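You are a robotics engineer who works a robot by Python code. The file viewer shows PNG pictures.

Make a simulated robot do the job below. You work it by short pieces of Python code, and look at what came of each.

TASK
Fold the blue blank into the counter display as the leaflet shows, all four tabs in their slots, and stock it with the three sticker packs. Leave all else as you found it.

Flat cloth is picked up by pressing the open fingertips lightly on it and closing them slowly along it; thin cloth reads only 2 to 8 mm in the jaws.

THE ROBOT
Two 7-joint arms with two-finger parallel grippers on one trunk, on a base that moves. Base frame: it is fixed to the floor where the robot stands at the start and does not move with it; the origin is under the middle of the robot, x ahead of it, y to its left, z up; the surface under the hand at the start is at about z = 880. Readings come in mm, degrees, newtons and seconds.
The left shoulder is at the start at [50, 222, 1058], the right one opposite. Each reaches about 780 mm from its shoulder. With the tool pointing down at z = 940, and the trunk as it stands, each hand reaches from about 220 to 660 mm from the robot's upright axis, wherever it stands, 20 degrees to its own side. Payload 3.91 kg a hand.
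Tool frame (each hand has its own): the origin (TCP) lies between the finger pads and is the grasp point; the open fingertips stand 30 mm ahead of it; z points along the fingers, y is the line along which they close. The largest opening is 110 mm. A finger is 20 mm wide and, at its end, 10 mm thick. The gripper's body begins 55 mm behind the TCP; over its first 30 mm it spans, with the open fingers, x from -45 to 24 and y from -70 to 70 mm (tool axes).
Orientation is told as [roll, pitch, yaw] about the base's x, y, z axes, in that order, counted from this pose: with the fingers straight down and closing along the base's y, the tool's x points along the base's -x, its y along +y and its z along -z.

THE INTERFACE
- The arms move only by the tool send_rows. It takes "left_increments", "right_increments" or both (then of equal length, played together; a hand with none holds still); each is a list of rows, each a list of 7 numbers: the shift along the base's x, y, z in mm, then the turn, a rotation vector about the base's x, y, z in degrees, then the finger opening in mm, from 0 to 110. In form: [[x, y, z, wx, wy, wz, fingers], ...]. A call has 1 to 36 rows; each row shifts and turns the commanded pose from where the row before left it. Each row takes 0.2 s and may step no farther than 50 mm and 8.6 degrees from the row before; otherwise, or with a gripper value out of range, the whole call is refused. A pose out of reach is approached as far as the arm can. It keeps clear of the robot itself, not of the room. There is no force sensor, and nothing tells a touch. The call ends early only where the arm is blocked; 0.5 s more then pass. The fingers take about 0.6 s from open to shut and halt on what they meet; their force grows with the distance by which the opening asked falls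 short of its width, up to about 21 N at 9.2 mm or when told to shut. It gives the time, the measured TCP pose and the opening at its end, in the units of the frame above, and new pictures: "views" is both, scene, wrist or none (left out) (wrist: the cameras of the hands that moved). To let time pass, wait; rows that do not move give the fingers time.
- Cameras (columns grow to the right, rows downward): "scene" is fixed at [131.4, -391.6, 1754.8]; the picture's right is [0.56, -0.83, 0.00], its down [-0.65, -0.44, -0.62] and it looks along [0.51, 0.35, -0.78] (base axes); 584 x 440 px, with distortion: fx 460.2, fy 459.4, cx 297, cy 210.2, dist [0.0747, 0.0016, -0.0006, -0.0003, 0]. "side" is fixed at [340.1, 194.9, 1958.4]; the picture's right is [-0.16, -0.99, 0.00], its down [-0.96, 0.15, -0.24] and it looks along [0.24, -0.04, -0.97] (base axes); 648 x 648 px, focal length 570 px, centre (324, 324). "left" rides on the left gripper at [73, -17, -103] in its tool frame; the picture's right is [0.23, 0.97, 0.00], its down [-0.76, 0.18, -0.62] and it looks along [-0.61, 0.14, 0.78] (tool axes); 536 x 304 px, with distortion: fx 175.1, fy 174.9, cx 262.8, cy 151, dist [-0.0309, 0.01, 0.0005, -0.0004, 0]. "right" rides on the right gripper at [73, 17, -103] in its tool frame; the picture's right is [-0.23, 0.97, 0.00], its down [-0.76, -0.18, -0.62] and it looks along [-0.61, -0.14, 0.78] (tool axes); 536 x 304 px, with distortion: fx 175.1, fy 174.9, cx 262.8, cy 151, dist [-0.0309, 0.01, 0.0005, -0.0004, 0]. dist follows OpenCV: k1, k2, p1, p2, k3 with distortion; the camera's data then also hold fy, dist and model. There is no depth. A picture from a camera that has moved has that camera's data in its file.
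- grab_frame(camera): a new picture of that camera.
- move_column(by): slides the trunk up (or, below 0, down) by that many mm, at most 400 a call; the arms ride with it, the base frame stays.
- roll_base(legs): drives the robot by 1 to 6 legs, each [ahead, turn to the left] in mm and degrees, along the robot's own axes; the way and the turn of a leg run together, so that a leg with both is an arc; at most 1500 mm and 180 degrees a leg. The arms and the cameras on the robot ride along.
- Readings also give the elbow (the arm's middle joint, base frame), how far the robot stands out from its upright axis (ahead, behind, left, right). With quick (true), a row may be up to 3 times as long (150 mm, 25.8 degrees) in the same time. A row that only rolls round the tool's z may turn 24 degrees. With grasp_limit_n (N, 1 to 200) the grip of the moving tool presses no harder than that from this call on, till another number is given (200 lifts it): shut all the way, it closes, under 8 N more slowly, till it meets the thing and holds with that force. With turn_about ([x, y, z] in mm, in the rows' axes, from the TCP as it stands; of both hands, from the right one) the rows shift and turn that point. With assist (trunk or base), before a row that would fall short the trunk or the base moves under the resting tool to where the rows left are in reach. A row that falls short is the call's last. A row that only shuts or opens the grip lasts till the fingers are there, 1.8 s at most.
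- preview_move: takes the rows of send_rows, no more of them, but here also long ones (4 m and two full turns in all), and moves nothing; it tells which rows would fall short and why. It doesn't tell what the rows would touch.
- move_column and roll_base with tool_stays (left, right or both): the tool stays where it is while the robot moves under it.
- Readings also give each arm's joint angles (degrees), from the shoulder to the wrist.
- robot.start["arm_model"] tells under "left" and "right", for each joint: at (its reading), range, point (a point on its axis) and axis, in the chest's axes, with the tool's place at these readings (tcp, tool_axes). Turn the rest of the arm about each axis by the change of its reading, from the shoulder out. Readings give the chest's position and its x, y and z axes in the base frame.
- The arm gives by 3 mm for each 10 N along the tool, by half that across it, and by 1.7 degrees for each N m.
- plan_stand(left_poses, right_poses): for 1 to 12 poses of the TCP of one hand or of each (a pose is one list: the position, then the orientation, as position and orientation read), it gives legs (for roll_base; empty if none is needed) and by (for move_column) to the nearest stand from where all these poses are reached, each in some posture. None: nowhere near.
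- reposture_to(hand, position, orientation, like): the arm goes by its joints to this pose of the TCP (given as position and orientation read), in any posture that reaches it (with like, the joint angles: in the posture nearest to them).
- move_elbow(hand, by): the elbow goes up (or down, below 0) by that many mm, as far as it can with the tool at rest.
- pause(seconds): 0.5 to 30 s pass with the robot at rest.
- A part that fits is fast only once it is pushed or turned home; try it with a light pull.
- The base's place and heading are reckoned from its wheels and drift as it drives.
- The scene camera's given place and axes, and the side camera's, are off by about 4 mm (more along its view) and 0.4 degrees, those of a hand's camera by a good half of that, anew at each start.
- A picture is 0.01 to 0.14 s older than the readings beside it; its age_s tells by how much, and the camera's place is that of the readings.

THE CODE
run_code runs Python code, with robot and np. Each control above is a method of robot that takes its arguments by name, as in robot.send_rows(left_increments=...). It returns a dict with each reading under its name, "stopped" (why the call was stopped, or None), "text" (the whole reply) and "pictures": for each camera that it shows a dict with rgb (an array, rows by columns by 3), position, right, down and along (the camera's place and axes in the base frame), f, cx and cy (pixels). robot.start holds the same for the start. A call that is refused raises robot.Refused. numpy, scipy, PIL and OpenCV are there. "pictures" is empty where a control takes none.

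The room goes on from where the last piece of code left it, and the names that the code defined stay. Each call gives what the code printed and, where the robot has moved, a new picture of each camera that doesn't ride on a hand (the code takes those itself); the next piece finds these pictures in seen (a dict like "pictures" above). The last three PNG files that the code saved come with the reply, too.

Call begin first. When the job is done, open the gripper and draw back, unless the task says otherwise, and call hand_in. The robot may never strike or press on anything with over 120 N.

Request:
begin()

```text
The code runs in /workdir/runs/start0.
t: 0.0
left_position: [396.7, 76.8, 1093.6]
left_orientation: [0.0, 0.0, 0.1]
left_gripper_width: 110.0
left_joint angles: [112.4, 23.9, -75.6, 91.1, -67.5, 111.8, -105.7]
left_elbow: [304.7, 325.0, 1171.1]
right_position: [365.7, -288.1, 1083.6]
right_orientation: [0.0, 0.0, -0.1]
right_gripper_width: 109.8
right_joint angles: [-17.0, 129.5, 38.3, 105.1, -49.6, 93.5, -144.3]
right_elbow: [122.6, -443.1, 1246.7]
trunk travel left (down, up): [-300.0, 182.0]
robot x, y, heading: [-5.3, -1.4, 0.0]
stands out: [442.0, 293.0, 391.0, 519.0]
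chest position: [0.5, -0.0, 1058.0]
chest axes: [[1.0, 0.0, 0.0], [0.0, 1.0, 0.0], [0.0, 0.0, 1.0]]
at 0 s; pictures: scene, side
```

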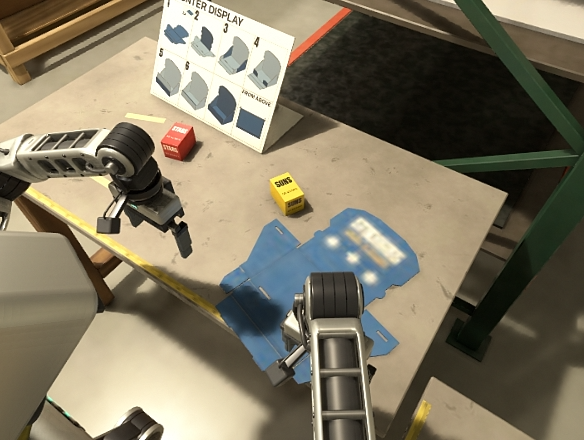

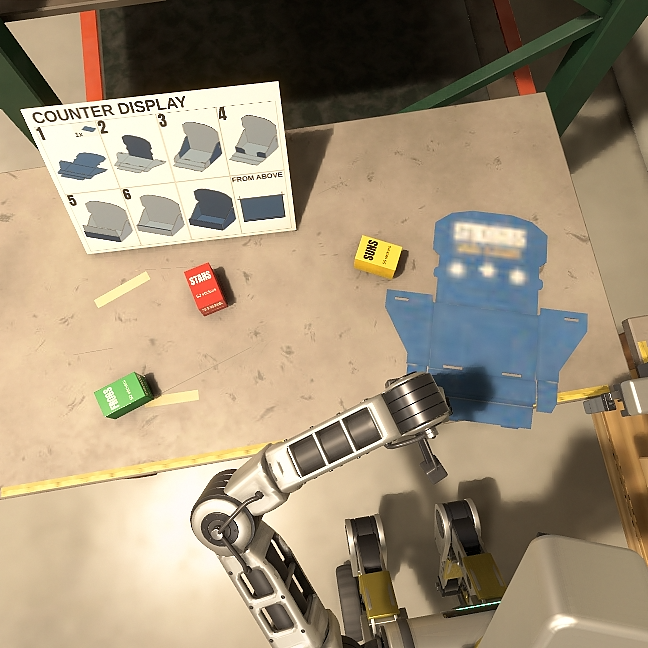

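```python
import numpy as np, cv2, json
from PIL import Image
print(robot.start.keys())
print(robot.start['text'])
print(robot.start['arm_model'])
for k,v in robot.start['pictures'].items():
    print(k,{a:b for a,b in v.items() if a!='rgb'})
L=robot.grab_frame(camera='left'); R=robot.grab_frame(camera='right')
for r in (L,R):
    for k,v in r['pictures'].items():
        print(k,{a:b for a,b in v.items() if a!='rgb'})
def save(name,img,s=1):
    im=Image.fromarray(np.ascontiguousarray(img))
    if s!=1: im=im.resize((int(im.width*s),int(im.height*s)),Image.LANCZOS)
    im.save(name)
save('lr.png',np.vstack([L['pictures']['left']['rgb'],R['pictures']['right']['rgb']]),2)
s=robot.start['pictures']['side']['rgb']
save('leaf.png',s[70:265,10:310],4)
save('blank.png',s[195:445,370:610],4)
```

```text
dict_keys(['stopped', 'text', 't', 'left_position', 'left_orientation', 'left_gripper_width', 'left_joint angles', 'left_elbow', 'right_position', 'right_orientation', 'right_gripper_width', 'right_joint angles', 'right_elbow', 'trunk travel left (down, up)', 'robot x, y, heading', 'stands out', 'chest position', 'chest axes', 'pictures', 'arm_model'])
t: 0.0
left_position: [396.7, 76.8, 1093.6]
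left_orientation: [0.0, 0.0, 0.1]
left_gripper_width: 110.0
left_joint angles: [112.4, 23.9, -75.6, 91.1, -67.5, 111.8, -105.7]
left_elbow: [304.7, 325.0, 1171.1]
right_position: [365.7, -288.1, 1083.6]
right_orientation: [0.0, 0.0, -0.1]
right_gripper_width: 109.8
right_joint angles: [-17.0, 129.5, 38.3, 105.1, -49.6, 93.5, -144.3]
right_elbow: [122.6, -443.1, 1246.7]
trunk travel left (down, up): [-300.0, 182.0]
robot x, y, heading: [-5.3, -1.4, 0.0]
stands out: [442.0, 293.0, 391.0, 519.0]
chest position: [0.5, -0.0, 1058.0]
chest axes: [[1.0, 0.0, 0.0], [0.0, 1.0, 0.0], [0.0, 0.0, 1.0]]
{'left': {'at': [112.38, 23.9, -75.61, 91.1, -67.51, 111.84, -105.68], 'range': [[-66.0, 170.0], [-23.0, 147.0], [-147.0, 147.0], [2.0, 144.0], [-164.0, 164.0], [-115.0, 115.0], [-172.0, 172.0]], 'point': [[50.0, 157.8, 0.0], [50.0, 222.2, 0.0], [125.5, 258.4, 31.1], [307.0, 325.1, 111.2], [347.2, 250.5, 152.6], [396.6, 75.6, 225.5], [396.6, 75.6, 170.5]], 'axis': [[0.0, -1.0, 0.0], [-0.3807, 0.0, 0.9247], [-0.8454, -0.4052, -0.3481], [0.4619, -0.2271, -0.8574], [-0.252, 0.8932, -0.3724], [0.9624, 0.2717, 0.0002], [-0.0003, 0.0004, 1.0]], 'slides': [False, False, False, False, False, False, False], 'tcp': [396.6, 75.6, 35.5], 'tool_axes': [[-1.0, -0.0015, -0.0003], [-0.0015, 1.0, -0.0004], [0.0003, -0.0004, -1.0]]}, 'right': {'at': [-17.03, 129.52, 38.31, 105.12, -49.64, 93.47, -144.26], 'range': [[-66.0, 170.0], [-23.0, 147.0], [-147.0, 147.0], [2.0, 144.0], [-164.0, 164.0], [-115.0, 115.0], [-172.0, 172.0]], 'point': [[50.0, -157.8, 0.0], [50.0, -222.2, 0.0], [66.6, -291.1, 54.3], [123.3, -443.9, 185.6], [206.2, -403.1, 204.2], [365.0, -289.1, 216.1], [365.1, -289.1, 161.1]], 'axis': [[0.0, -1.0, 0.0], [-0.9562, 0.0, 0.2929], [0.1864, -0.7714, 0.6085], [-0.4154, 0.4994, 0.7603], [0.8109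, 0.5821, 0.0608], [-0.5831, 0.8124, -0.0005], [0.0005, -0.0002, -1.0]], 'slides': [False, False, False, False, False, False, False], 'tcp': [365.1, -289.2, 26.1], 'tool_axes': [[-1.0, 0.0012, -0.0005], [0.0012, 1.0, -0.0002], [0.0005, -0.0002, -1.0]]}}
scene {'position': array([ 131.4, -391.6, 1754.8]), 'right': array([ 0.5609, -0.8279,  0.    ]), 'down': array([-0.6483, -0.4392, -0.622 ]), 'along': array([ 0.5149,  0.3488, -0.783 ]), 'f': 460.2, 'cx': 297.0, 'cy': 210.2, 'fy': 459.4, 'dist': array([ 0.0747,  0.0016, -0.0006, -0.0003,  0.    ]), 'model': 'radial', 'age_s': 0.098}
right {'position': array([ 291.3, -271.5, 1185.8]), 'right': array([2.285e-01, 9.735e-01, 9.000e-04]), 'down': array([ 0.7617, -0.1794,  0.6226]), 'along': array([ 0.6064, -0.1417, -0.7825]), 'f': 175.1, 'cx': 262.8, 'cy': 151.0, 'fy': 174.9, 'dist': array([-0.0309,  0.01  ,  0.0005, -0.0004,  0.    ]), 'model': 'radial', 'age_s': 0.107}
left {'position': array([ 323.3,   57. , 1195.6]), 'right': array([-2.292e-01,  9.734e-01, -6.000e-04]), 'down': array([0.7607, 0.1796, 0.6237]), 'along': array([ 0.6073,  0.1425, -0.7816]), 'f': 175.1, 'cx': 262.8, 'cy': 151.0, 'fy': 174.9, 'dist': array([-0.0309,  0.01  ,  0.0005, -0.0004,  0.    ]), 'model': 'radial', 'age_s': 0.11}
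side {'position': array([ 340.1,  194.9, 1958.4]), 'right': array([-0.1577, -0.9875,  0.    ]), 'down': array([-0.9576,  0.153 , -0.2443]), 'along': array([ 0.2412, -0.0385, -0.9697]), 'f': 570.2, 'cx': 324.0, 'cy': 324.0, 'age_s': 0.102}
left {'position': array([ 323.3,   57. , 1195.6]), 'right': array([-2.292e-01,  9.734e-01, -6.000e-04]), 'down': array([0.7607, 0.1796, 0.6237]), 'along': array([ 0.6073,  0.1425, -0.7816]), 'f': 175.1, 'cx': 262.8, 'cy': 151.0, 'fy': 174.9, 'dist': array([-0.0309,  0.01  ,  0.0005, -0.0004,  0.    ]), 'model': 'radial', 'age_s': 0.11}
right {'position': array([ 291.3, -271.5, 1185.8]), 'right': array([2.285e-01, 9.735e-01, 9.000e-04]), 'down': array([ 0.7617, -0.1794,  0.6226]), 'along': array([ 0.6064, -0.1417, -0.7825]), 'f': 175.1, 'cx': 262.8, 'cy': 151.0, 'fy': 174.9, 'dist': array([-0.0309,  0.01  ,  0.0005, -0.0004,  0.    ]), 'model': 'radial', 'age_s': 0.107}
at 0 s; pictures: lr.png, leaf.png, blank.png
```

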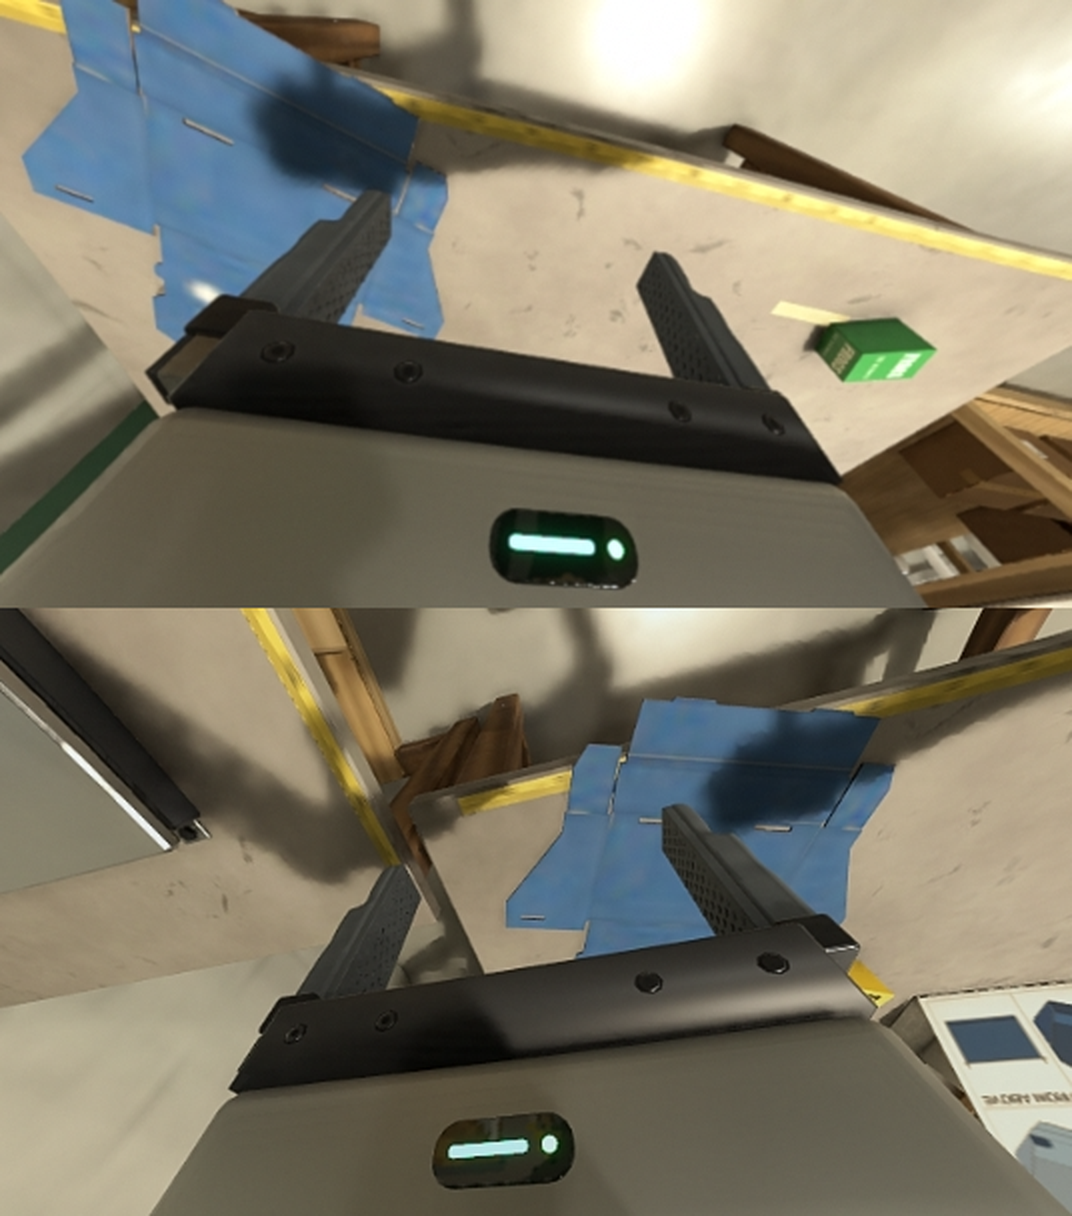

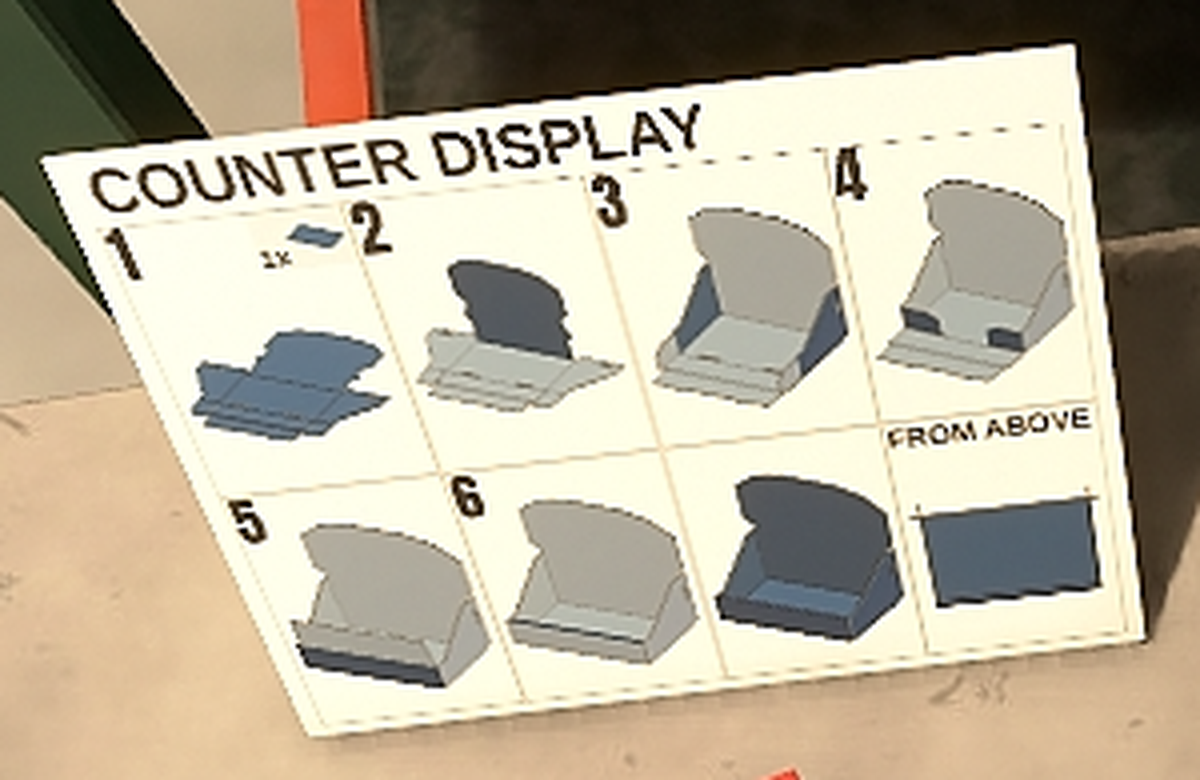

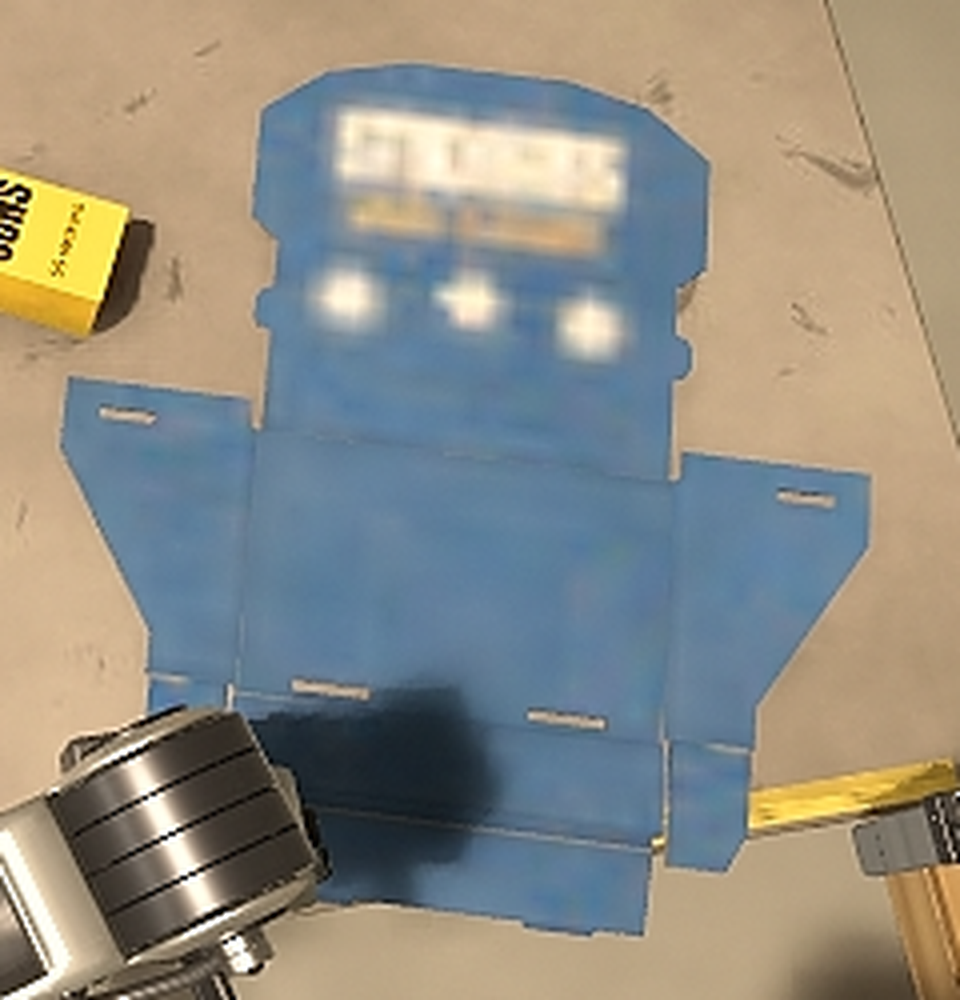

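```python
from scipy.spatial.transform import Rotation as Rot, Slerp
R0=np.diag([-1.,1,-1])
def rpy2R(o): return Rot.from_euler('xyz',o,degrees=True).as_matrix()@R0
def R2rpy(R): return Rot.from_matrix(R@R0.T).as_euler('xyz',degrees=True)
def project(cam,P):
    P=np.atleast_2d(np.array(P,float))-cam['position']
    x=P@cam['right']; y=P@cam['down']; z=P@cam['along']
    x=x/z;y=y/z
    if cam.get('dist') is not None:
        k1,k2,p1,p2,k3=cam['dist']; r2=x*x+y*y
        d=1+k1*r2+k2*r2**2+k3*r2**3
        x,y=x*d+2*p1*x*y+p2*(r2+2*x*x), y*d+p1*(r2+2*y*y)+2*p2*x*y
    return np.stack([cam['f']*x+cam['cx'],cam.get('fy',cam['f'])*y+cam['cy']],1),z
def ray(cam,uv):
    uv=np.atleast_2d(np.array(uv,float))
    K=np.array([[cam['f'],0,cam['cx']],[0,cam.get('fy',cam['f']),cam['cy']],[0,0,1]])
    d=cam.get('dist'); d=np.zeros(5) if d is None else np.array(d,float)
    n=cv2.undistortPointsIter(uv.reshape(-1,1,2),K,d,None,None,(cv2.TERM_CRITERIA_COUNT,30,0)).reshape(-1,2)
    D=n[:,:1]*cam['right']+n[:,1:]*cam['down']+cam['along']
    return D/np.linalg.norm(D,axis=1,keepdims=True)
def onz(cam,uv,z):
    D=ray(cam,uv); t=(z-cam['position'][2])/D[:,2]
    return cam['position']+D*t[:,None]
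def tri(obs):
    A=np.zeros((3,3));b=np.zeros(3)
    for cam,uv in obs:
        d=ray(cam,uv)[0];M=np.eye(3)-np.outer(d,d);A+=M;b+=M@cam['position']
    p=np.linalg.solve(A,b)
    return p,[float(np.linalg.norm(np.cross(ray(c,uv)[0],p-c['position']))) for c,uv in obs]
def rect(cam,O,U,V,w,h,s):
    uu,vv=np.meshgrid(np.arange(int(w*s))/s,np.arange(int(h*s))/s)
    P=np.array(O,float)+uu.reshape(-1,1)*np.array(U,float)+vv.reshape(-1,1)*np.array(V,float)
    uv,z=project(cam,P); uv[z<0]=-100
    return cv2.remap(cam['rgb'],uv[:,0].reshape(uu.shape).astype(np.float32),uv[:,1].reshape(uu.shape).astype(np.float32),cv2.INTER_CUBIC)
def top(cam,x0,x1,y0,y1,z=880,s=2,grid=50):
    im=rect(cam,[x1,y1,z],[0,-1,0],[-1,0,0],y1-y0,x1-x0,s).copy()
    if grid:
        ov=im.copy()
        for x in range(int(np.ceil(x0/grid)*grid),int(x1)+1,grid):
            r=int((x1-x)*s);cv2.line(ov,(0,r),(im.shape[1],r),(255,0,0),1);cv2.putText(im,str(x),(2,r-2),0,0.45,(255,0,0),1);cv2.putText(ov,str(x),(2,r-2),0,0.45,(255,0,0),1)
        for y in range(int(np.ceil(y0/grid)*grid),int(y1)+1,grid):
            c=int((y1-y)*s);cv2.line(ov,(c,0),(c,im.shape[0]),(255,0,0),1);cv2.putText(im,str(y),(c+2,12),0,0.45,(255,0,0),1);cv2.putText(ov,str(y),(c+2,12),0,0.45,(255,0,0),1)
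        im=cv2.addWeighted(im,0.7,ov,0.3,0)
    return im
ST={'last':robot.start}
CMD={h:[np.array(robot.start[h+'_position'],float),rpy2R(robot.start[h+'_orientation']),110.] for h in('left','right')}
def pose(h):
    r=ST['last'];return np.array(r[h+'_position'],float),rpy2R(r[h+'_orientation'])
def show(r=None):
    r=r or ST['last']
    print('t',r['t'],'stopped',r['stopped'])
    for h in('left','right'): print(' ',h,r[h+'_position'],r[h+'_orientation'],r[h+'_gripper_width'],'J',r[h+'_joint angles'],'elb',r[h+'_elbow'])
def grab(c): return robot.grab_frame(camera=c)['pictures'][c]
r=robot.send_rows(left_increments=[[0,40,10,0,0,0,110]]*5,views='none'); ST['last']=r; show(); print(r['text'])
S=grab('side');C=grab('scene')
save('top.png',top(S,330,900,-400,150,s=2))
save('top2.png',top(C,330,900,-400,150,s=2))
```

```text
t 1.5 stopped None
  left [396.4, 275.5, 1142.3] [-0.3, 0.0, 0.0] 110.0 J [142.6, 49.0, -110.5, 89.1, -56.3, 110.8, -139.7] elb [180.2, 433.3, 1222.1]
  right [365.8, -288.2, 1083.5] [0.0, 0.0, -0.1] 109.8 J [-17.0, 129.5, 38.3, 105.1, -49.6, 93.5, -144.3] elb [122.6, -443.1, 1246.7]
t: 1.5
left_position: [396.4, 275.5, 1142.3]
left_orientation: [-0.3, 0.0, 0.0]
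left_gripper_width: 110.0
left_joint angles: [142.6, 49.0, -110.5, 89.1, -56.3, 110.8, -139.7]
left_elbow: [180.2, 433.3, 1222.1]
right_position: [365.8, -288.2, 1083.5]
right_orientation: [0.0, 0.0, -0.1]
right_gripper_width: 109.8
right_joint angles: [-17.0, 129.5, 38.3, 105.1, -49.6, 93.5, -144.3]
right_elbow: [122.6, -443.1, 1246.7]
left joints allow a turn about the tool's z of: [30.0, -320.0]
trunk travel left (down, up): [-300.0, 182.0]
robot x, y, heading: [-5.3, -1.4, 0.0]
stands out: [444.0, 293.0, 504.0, 519.0]
chest position: [0.6, -0.1, 1057.9]
chest axes: [[1.0, 0.0, -0.0001], [0.0, 1.0, 0.0001], [0.0001, -0.0001, 1.0]]
at 2 s; pictures: scene, side, top.png, top2.png
```

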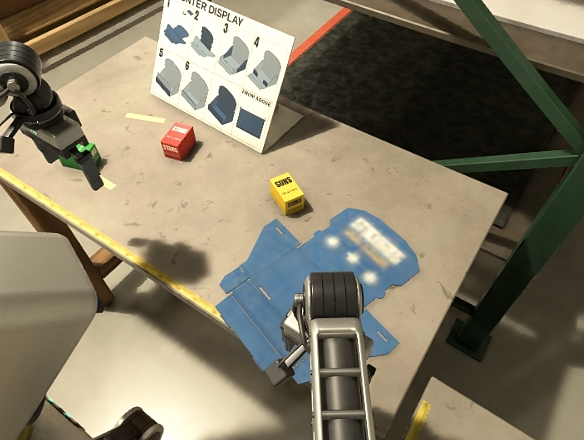

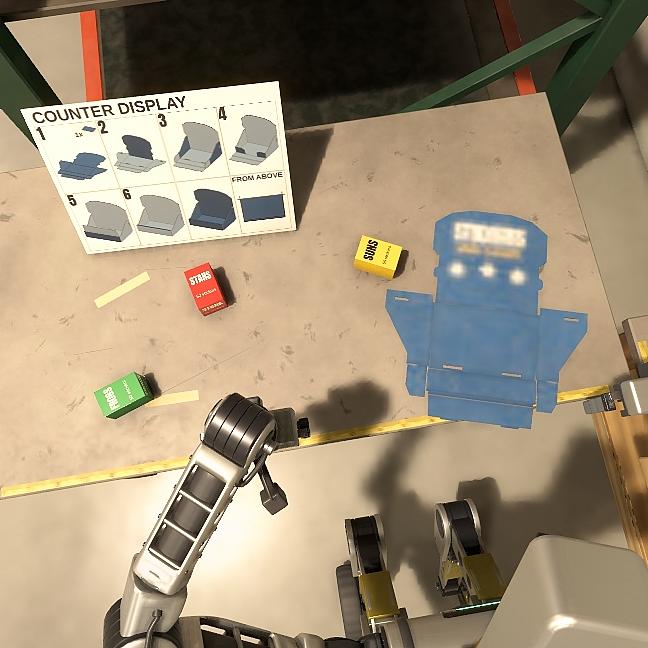

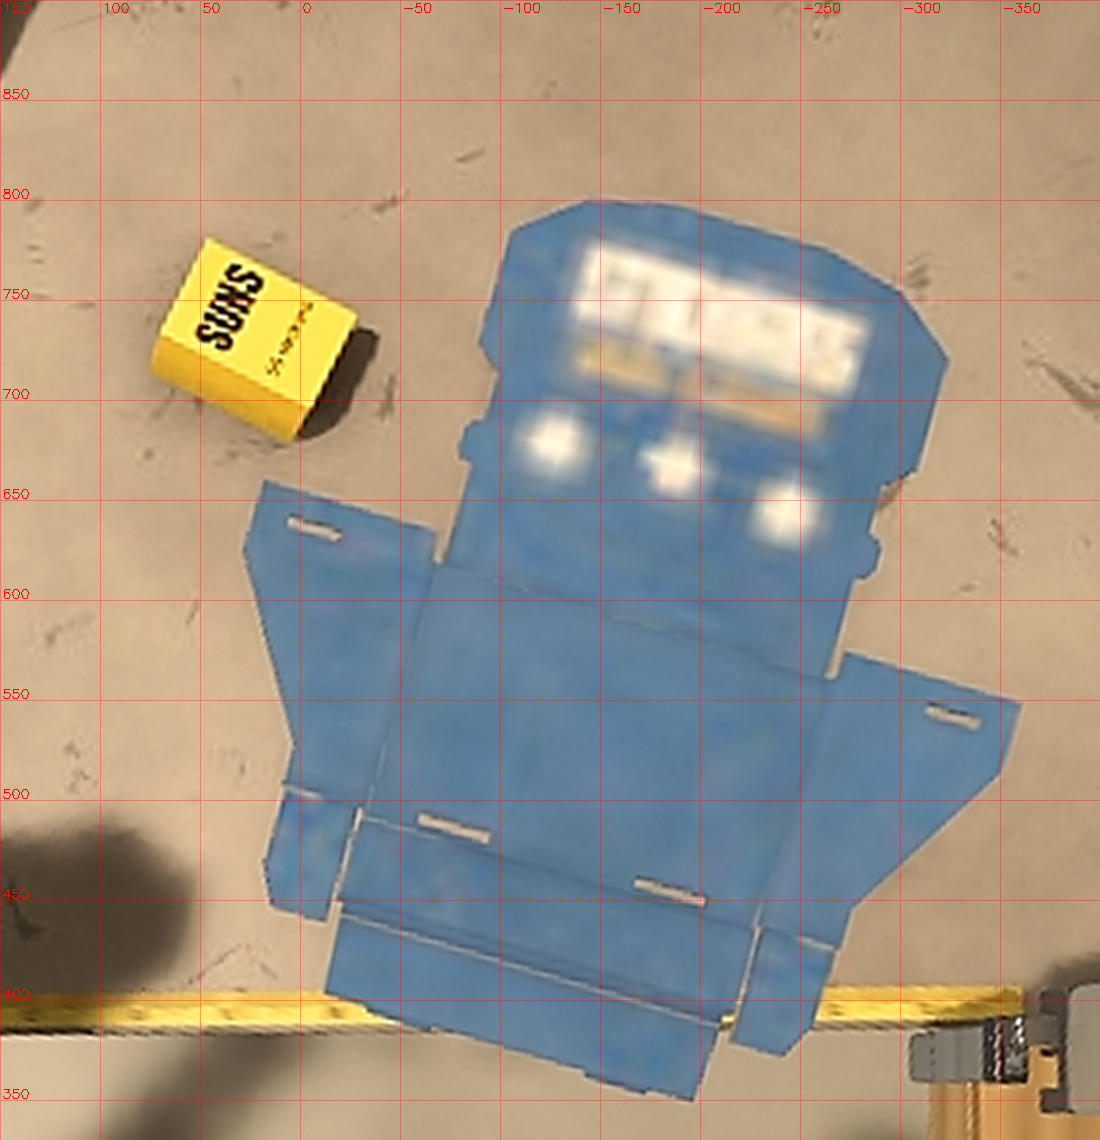

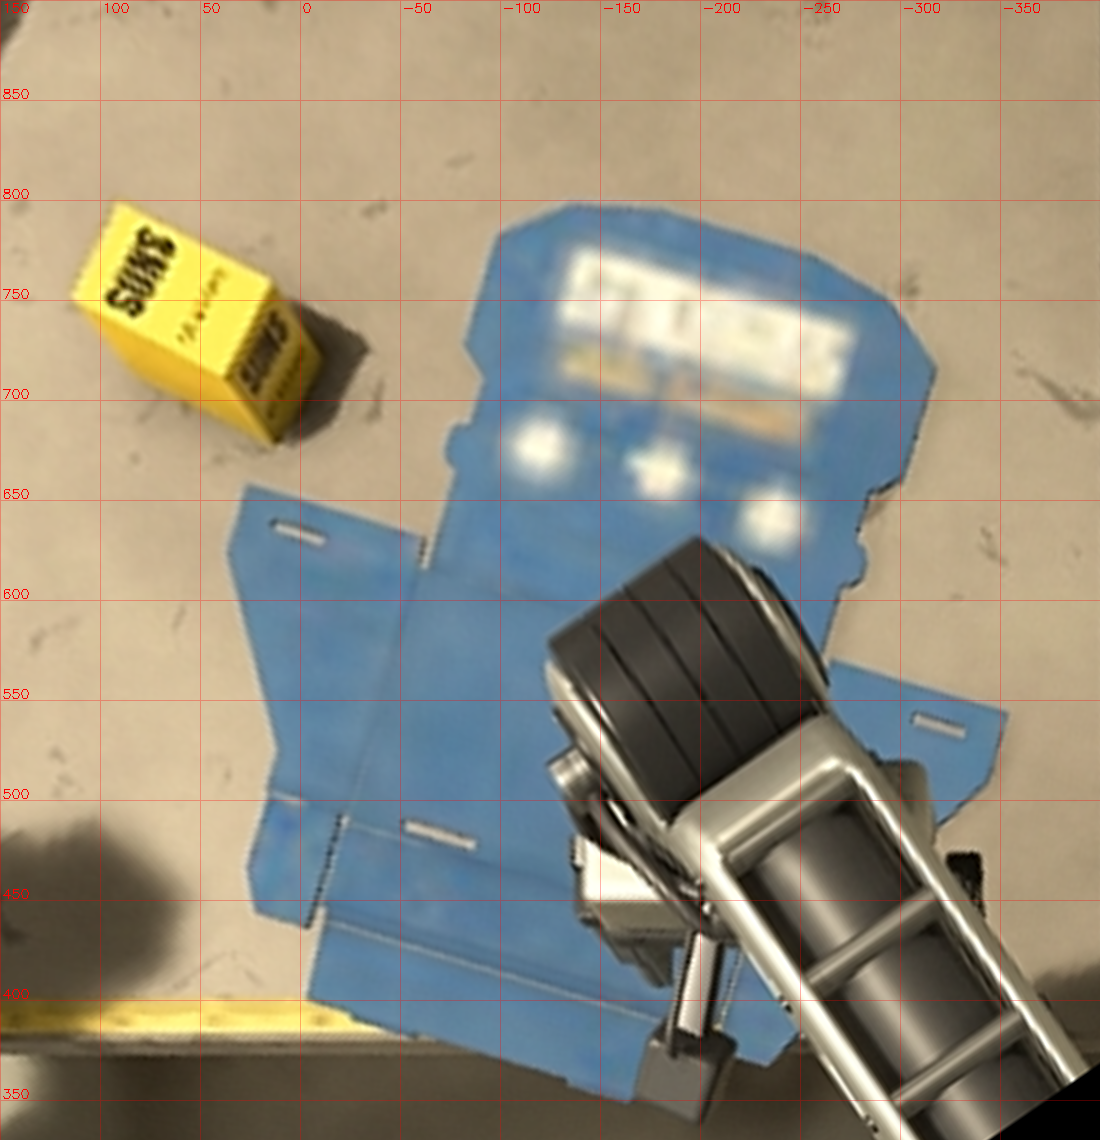

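```python
for n,a,b in [('TR',(278.5,81),(294,37)),('BR',(296,230),(262,153)),('BL',(88,254),(150,92))]:
    print(n,tri([(S,a),(C,b)]))
# blank corners
def t2b(u,v,x1=900,y1=150,s=2): return np.array([x1-v/s,y1-u/s,880])
for a,b in [((264,481),(247,485)),((1021,704),(1008,712)),((325,993),(308,998)),((948,360),(936,368))]:
    ua=project(S,t2b(*a))[0][0]; ub=project(C,t2b(*b))[0][0]
    print(tri([(S,ua),(C,ub)]))
def sync(h):
    p,R=pose(h);CMD[h][0]=p;CMD[h][1]=R
sync('left');sync('right')
def mkrows(h,wps,step=25,ang=6):
    # wps: list of (p,R,g[,n])
    p0,Rr,g0=CMD[h];out=[]
    for w in wps:
        p,R,g=w[:3]
        p=p0 if p is None else np.array(p,float);R=Rr if R is None else R;g=g0 if g is None else g
        rv=Rot.from_matrix(R@Rr.T).as_rotvec(degrees=True)
        n=max(1,int(np.ceil(np.linalg.norm(p-p0)/step-1e-6)),int(np.ceil(np.linalg.norm(rv)/ang-1e-6)))
        if len(w)>3: n=max(n,w[3])
        for i in range(n): out.append([*((p-p0)/n),*(rv/n),float(g0+(g-g0)*(i+1)/n)])
        p0,Rr,g0=p,R,g
    return out
def applyrows(h,rows):
    for r in rows:
        CMD[h][0]=CMD[h][0]+np.array(r[:3]);CMD[h][1]=Rot.from_rotvec(r[3:6],degrees=True).as_matrix()@CMD[h][1];CMD[h][2]=r[6]
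def play(Lr=None,Rr=None,quiet=False,**kw):
    n=max(len(Lr or []),len(Rr or []))
    if Lr: Lr=Lr+[[0]*6+[Lr[-1][6]]]*(n-len(Lr))
    if Rr: Rr=Rr+[[0]*6+[Rr[-1][6]]]*(n-len(Rr))
    for i in range(0,n,36):
        a={}
        if Lr:a['left_increments']=[[float(x) for x in r] for r in Lr[i:i+36]]
        if Rr:a['right_increments']=[[float(x) for x in r] for r in Rr[i:i+36]]
        r=robot.send_rows(views='none',**a,**kw);ST['last']=r
        if Lr:applyrows('left',a['left_increments'])
        if Rr:applyrows('right',a['right_increments'])
        if r['stopped']:
            print('STOPPED',r['text']);
            if Lr:sync('left')
            if Rr:sync('right')
            raise RuntimeError('stopped')
    if not quiet:
        for h,x in(('left',Lr),('right',Rr)):
            if x:
                p,R=pose(h)
                print(h,'t',r['t'],p,r[h+'_orientation'],'g',r[h+'_gripper_width'],'err',np.round(p-CMD[h][0],1),np.round(Rot.from_matrix(R@CMD[h][1].T).as_rotvec(degrees=True),1),'J',r[h+'_joint angles'])
    return r
def go(h,wps,step=25,ang=6,**kw):
    rows=mkrows(h,wps,step,ang)
    return play(rows if h=='left' else None,rows if h=='right' else None,**kw)
def prev(h,wps,step=25,ang=6):
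    rows=mkrows(h,wps,step,ang)
    if len(rows)>36: rows=mkrows(h,wps,1e4,170)
    r=robot.preview_move(**{h+'_increments':[[float(x) for x in r] for r in rows]});print(r['text']);return r
im=rect(S,[0,0,0],[1,0,0],[0,1,0],10,10,1)
print(CMD)
```

```text
TR (array([ 953.15213399,  172.35467191, 1154.80076092]), [1.2634802014886102, 1.2634802014882343])
BR (array([806.21819495, 177.44840157, 893.47096794]), [0.0001670295935332637, 0.00016702959327688591])
BL (array([814.95732073, 588.85441268, 905.27878745]), [0.34932775825826035, 0.34932775825817547])
(array([653.98996783,  20.88141835, 890.29134055]), [2.56914862888978, 2.5691486288896774])
(array([ 544.11146459, -355.53809442,  886.1111995 ]), [3.0066519136248484, 3.0066519136248266])
(array([400.35532021,  -9.446641  , 890.31341335]), [2.688408398289706, 2.688408398289577])
(array([ 715.51442415, -319.62141896,  885.29421275]), [2.8168235556492167, 2.8168235556491394])
{'left': [array([ 396.4,  275.5, 1142.3]), array([[-1.        ,  0.        ,  0.        ],
       [ 0.        ,  0.99998629, -0.00523596],
       [ 0.        , -0.00523596, -0.99998629]]), 110.0], 'right': [array([ 365.8, -288.2, 1083.5]), array([[-0.99999848,  0.00174533,  0.        ],
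       [ 0.00174533,  0.99999848,  0.        ],
       [ 0.        ,  0.        , -1.        ]]), 110.0]}
at 2 s; pictures: none, as the robot has not moved
```

```python
def avg(c,n=4):
    ps=[grab(c) for i in range(n)];p=dict(ps[0]);p['rgb']=np.mean([q['rgb'].astype(float) for q in ps],0).round().astype(np.uint8);return p
S=avg('side',5)
src=np.float32([[21,109],[278.5,81],[296,230],[88,254]]);dst=np.float32([[0,0],[1470,0],[1470,1040],[0,1040]])
H=cv2.getPerspectiveTransform(src,dst)
save('leaf.png',cv2.warpPerspective(S['rgb'],H,(1470,1040),flags=cv2.INTER_LANCZOS4))
save('top.png',top(S,330,900,100,700,s=2))
print(robot.grab_frame(camera='side')['text'])
```

```text
taken
at 2 s; pictures: leaf.png, top.png
```

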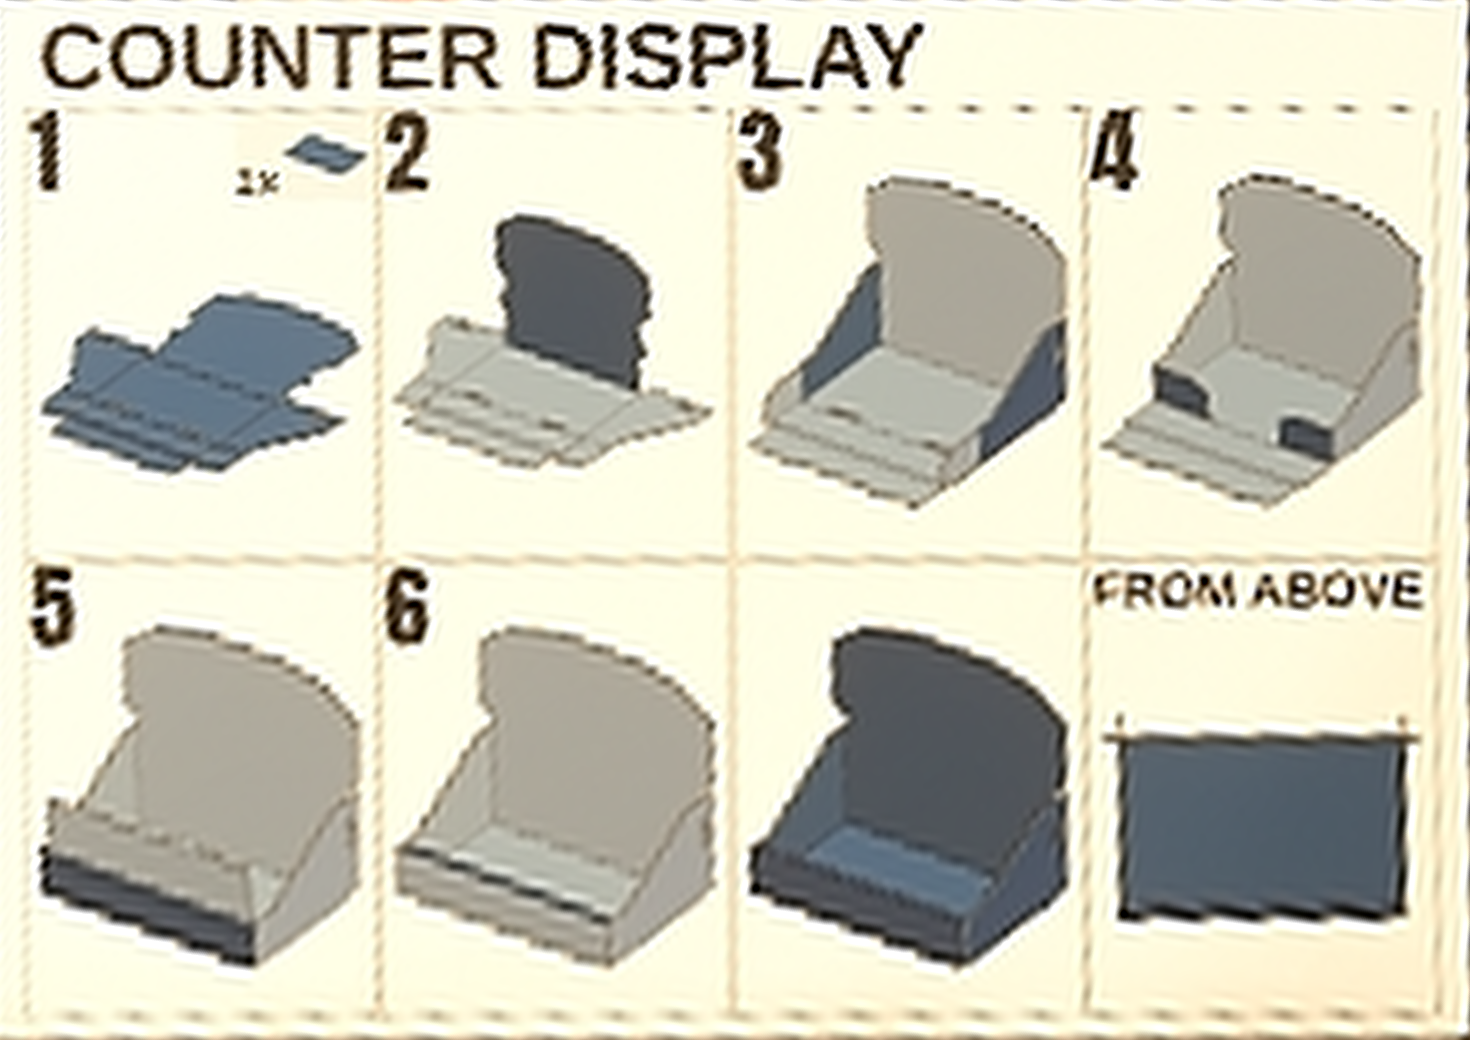

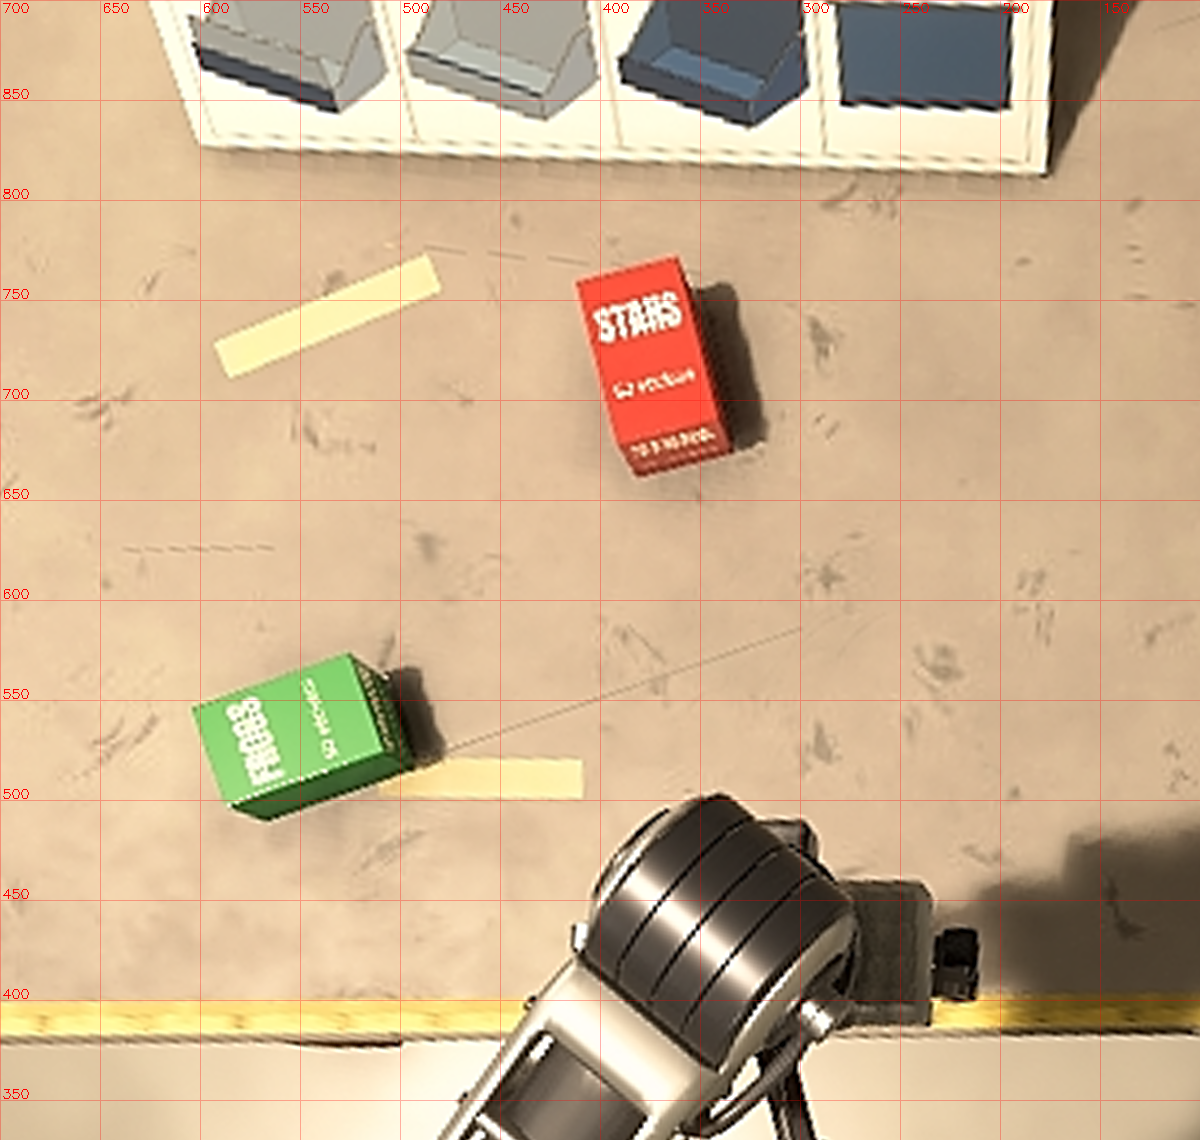

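```python
import time
save('top.png',top(S,100,1100,-700,300,s=1.1,grid=100))
save('top2.png',top(C,100,1100,-700,300,s=1.1,grid=100))
save('c.png',C['rgb'],2.5)
```

```text
at 2 s; pictures: top.png, top2.png, c.png
```

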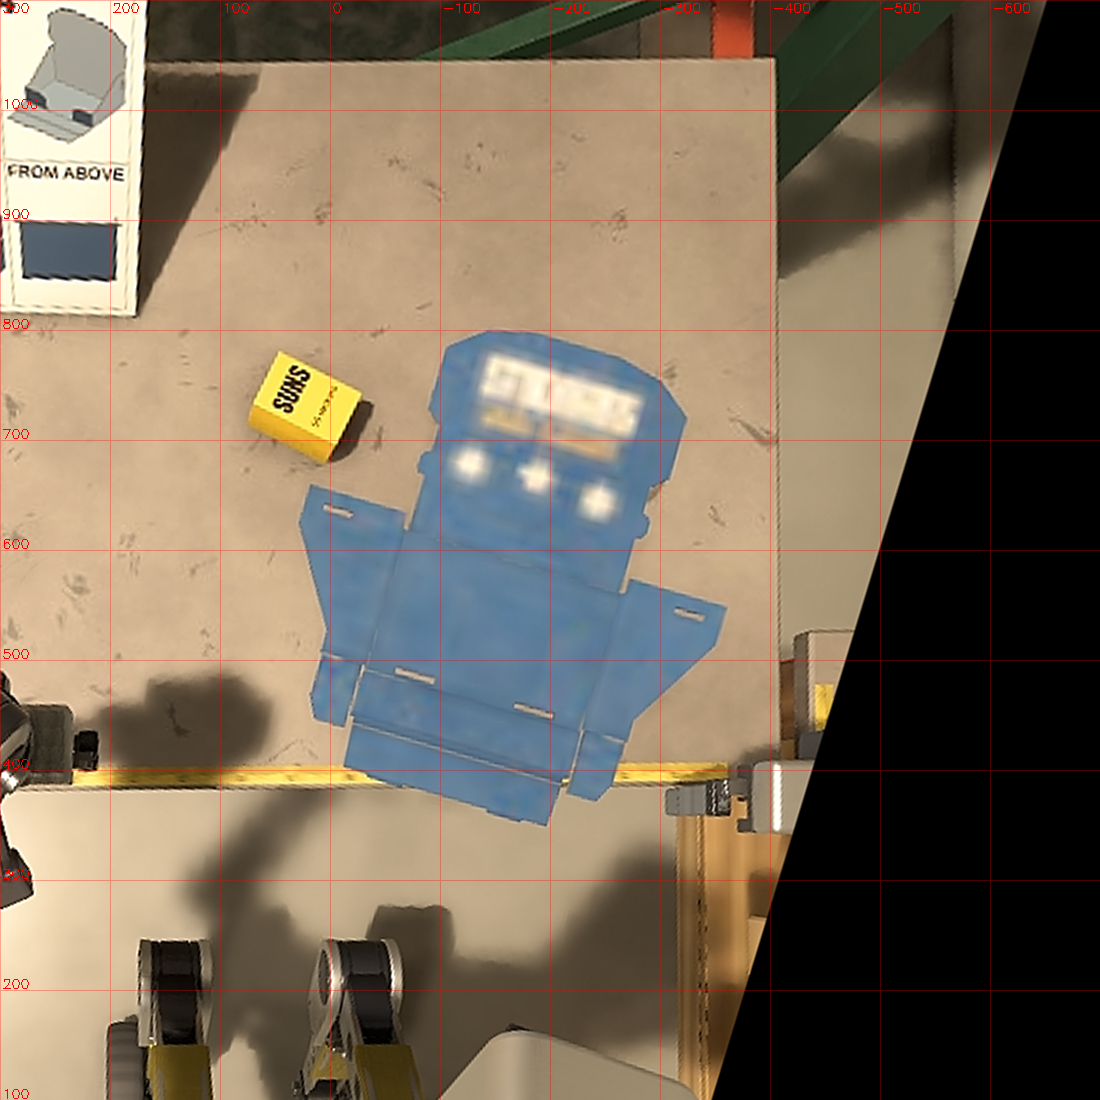

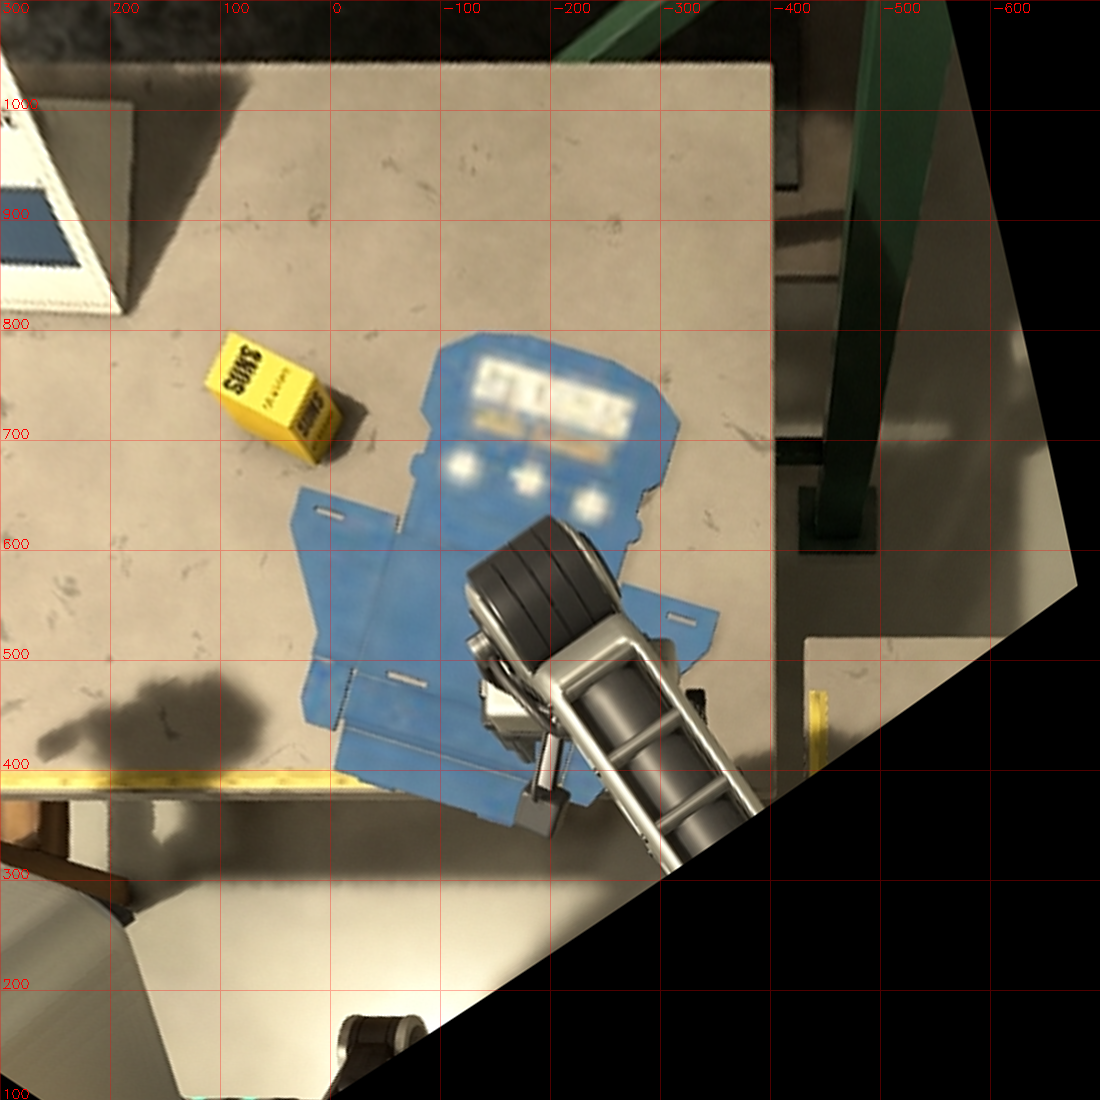

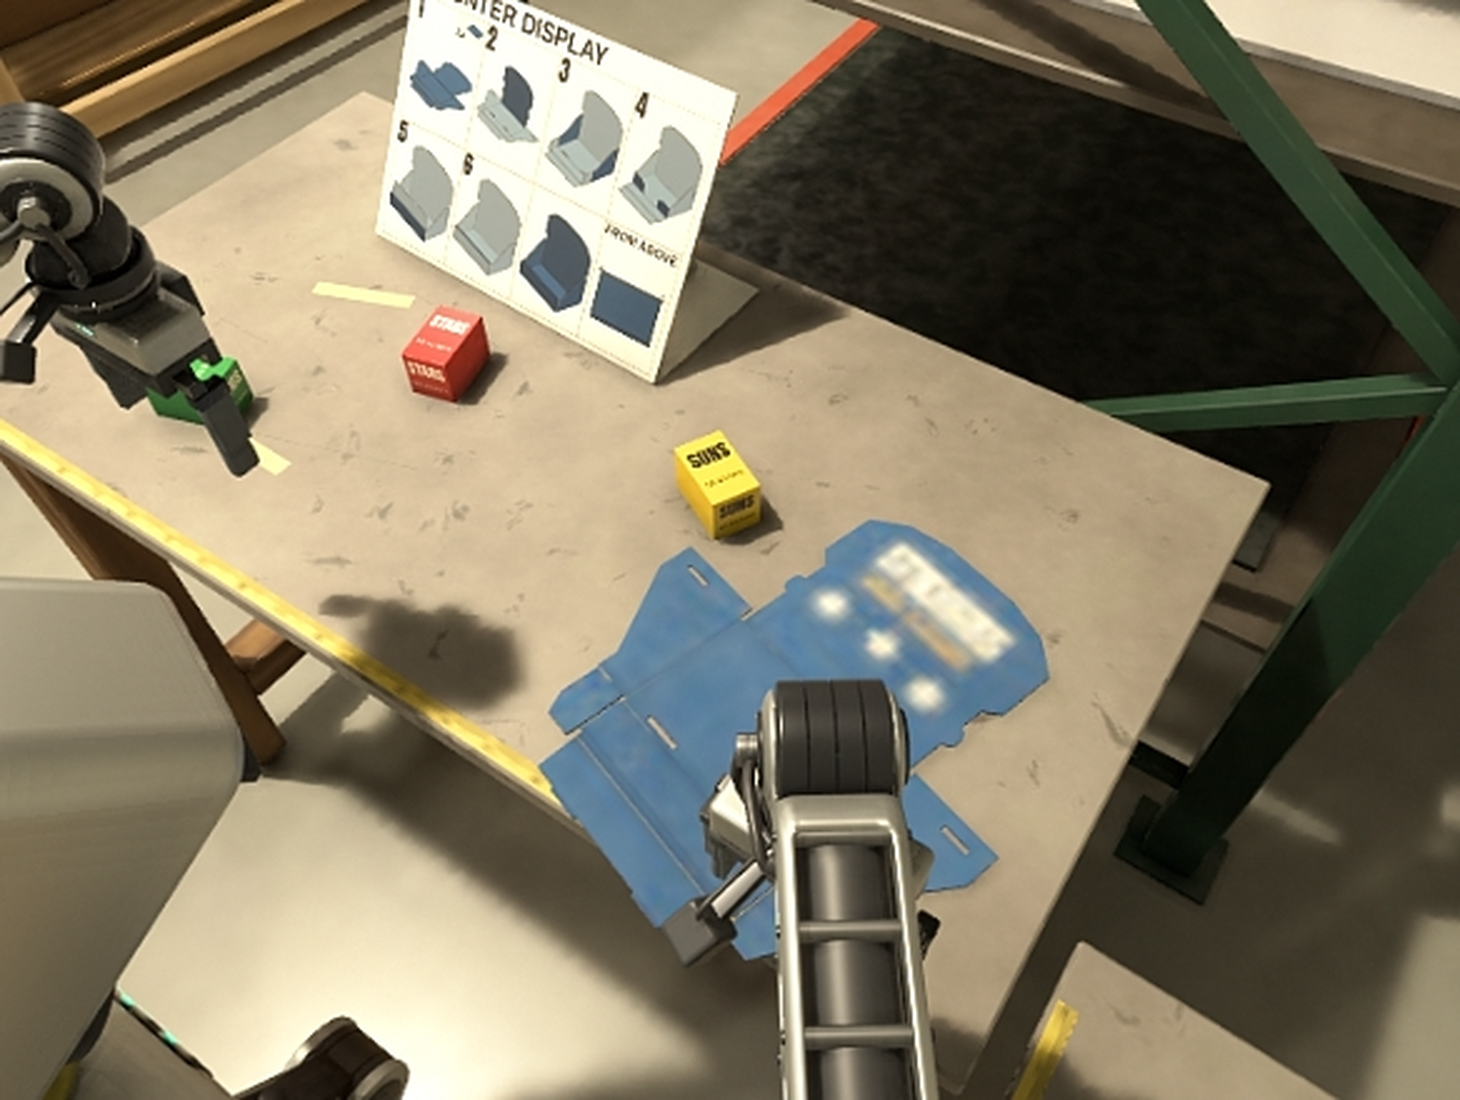

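```python
def RR(roll=0,pitch=0,yaw=0): return rpy2R([roll,pitch,yaw])
go('right',[([330,-350,1100],RR(),110)],step=30)
prev('left',[([450,0,1050],RR(0,0,-15),110),([450,-30,965],RR(0,0,-15),110)],step=30)
```

```text
right t 2.6 [ 329.4 -350.8 1100.3] [0.1, -0.1, -0.1] g 109.8 err [-0.6 -0.8  0.3] [ 0.1 -0.1 -0.1] J [-6.4, 118.5, 34.0, 105.9, -54.3, 104.4, -149.0]
every row is in reach
at 3 s; pictures: scene, side
```

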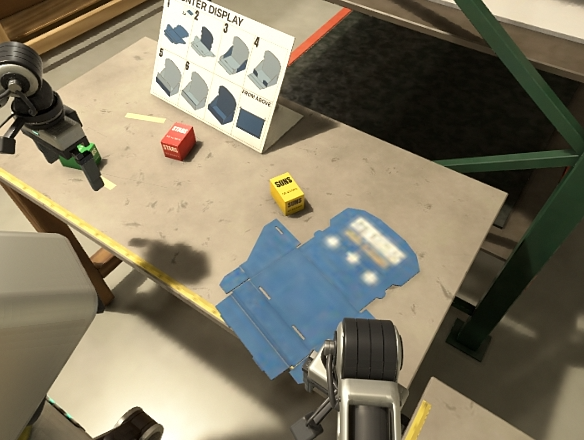

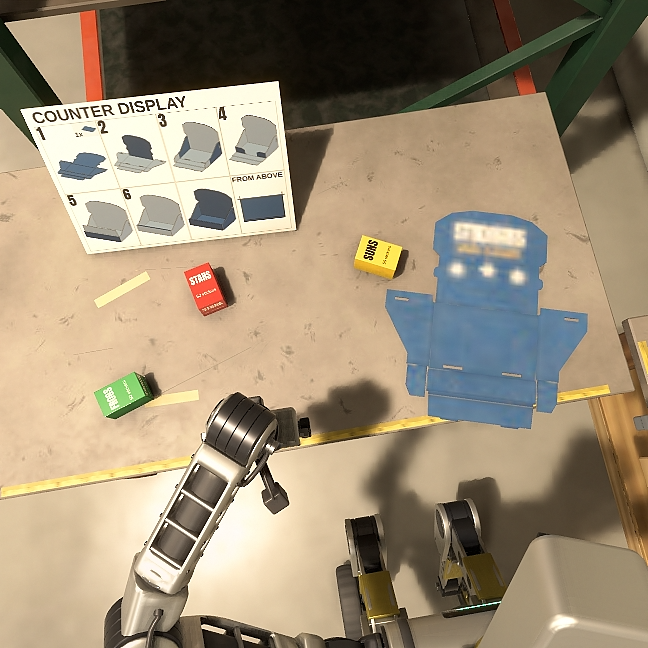

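```python
S0=avg('side',4);C0=avg('scene',4)
go('left',[([450,0,1050],RR(0,0,-15),110),([450,-50,965],RR(0,0,-15),110)],step=30)
W1=avg('left',3)
go('left',[([600,-60,965],RR(0,0,-15),110)],step=30)
W2=avg('left',3)
save('w.png',np.vstack([W1['rgb'][::-1,::-1][100:],W2['rgb'][::-1,::-1][100:]]),2.5)
save('t1.png',top(W1,330,560,-280,60,z=882,s=3.5))
save('t2.png',top(W2,500,730,-250,90,z=882,s=3.5))
```

```text
left t 5.8 [451.3 -50.1 966.8] [0.1, 0.1, -15.0] g 110.0 err [ 1.3 -0.1  1.8] [ 0.1  0.1 -0. ] J [117.1, -0.1, -109.0, 72.7, -58.2, 82.1, -129.2]
left t 7.2 [554.4 -58.  966.6] [0.0, 0.2, -14.8] g 110.0 err [-45.6   2.    1.6] [0.1 0.2 0.2] J [103.6, -23.1, -112.5, 11.8, -60.2, 96.8, -160.6]
at 7 s; pictures: scene, side, w.png, t1.png, t2.png
```

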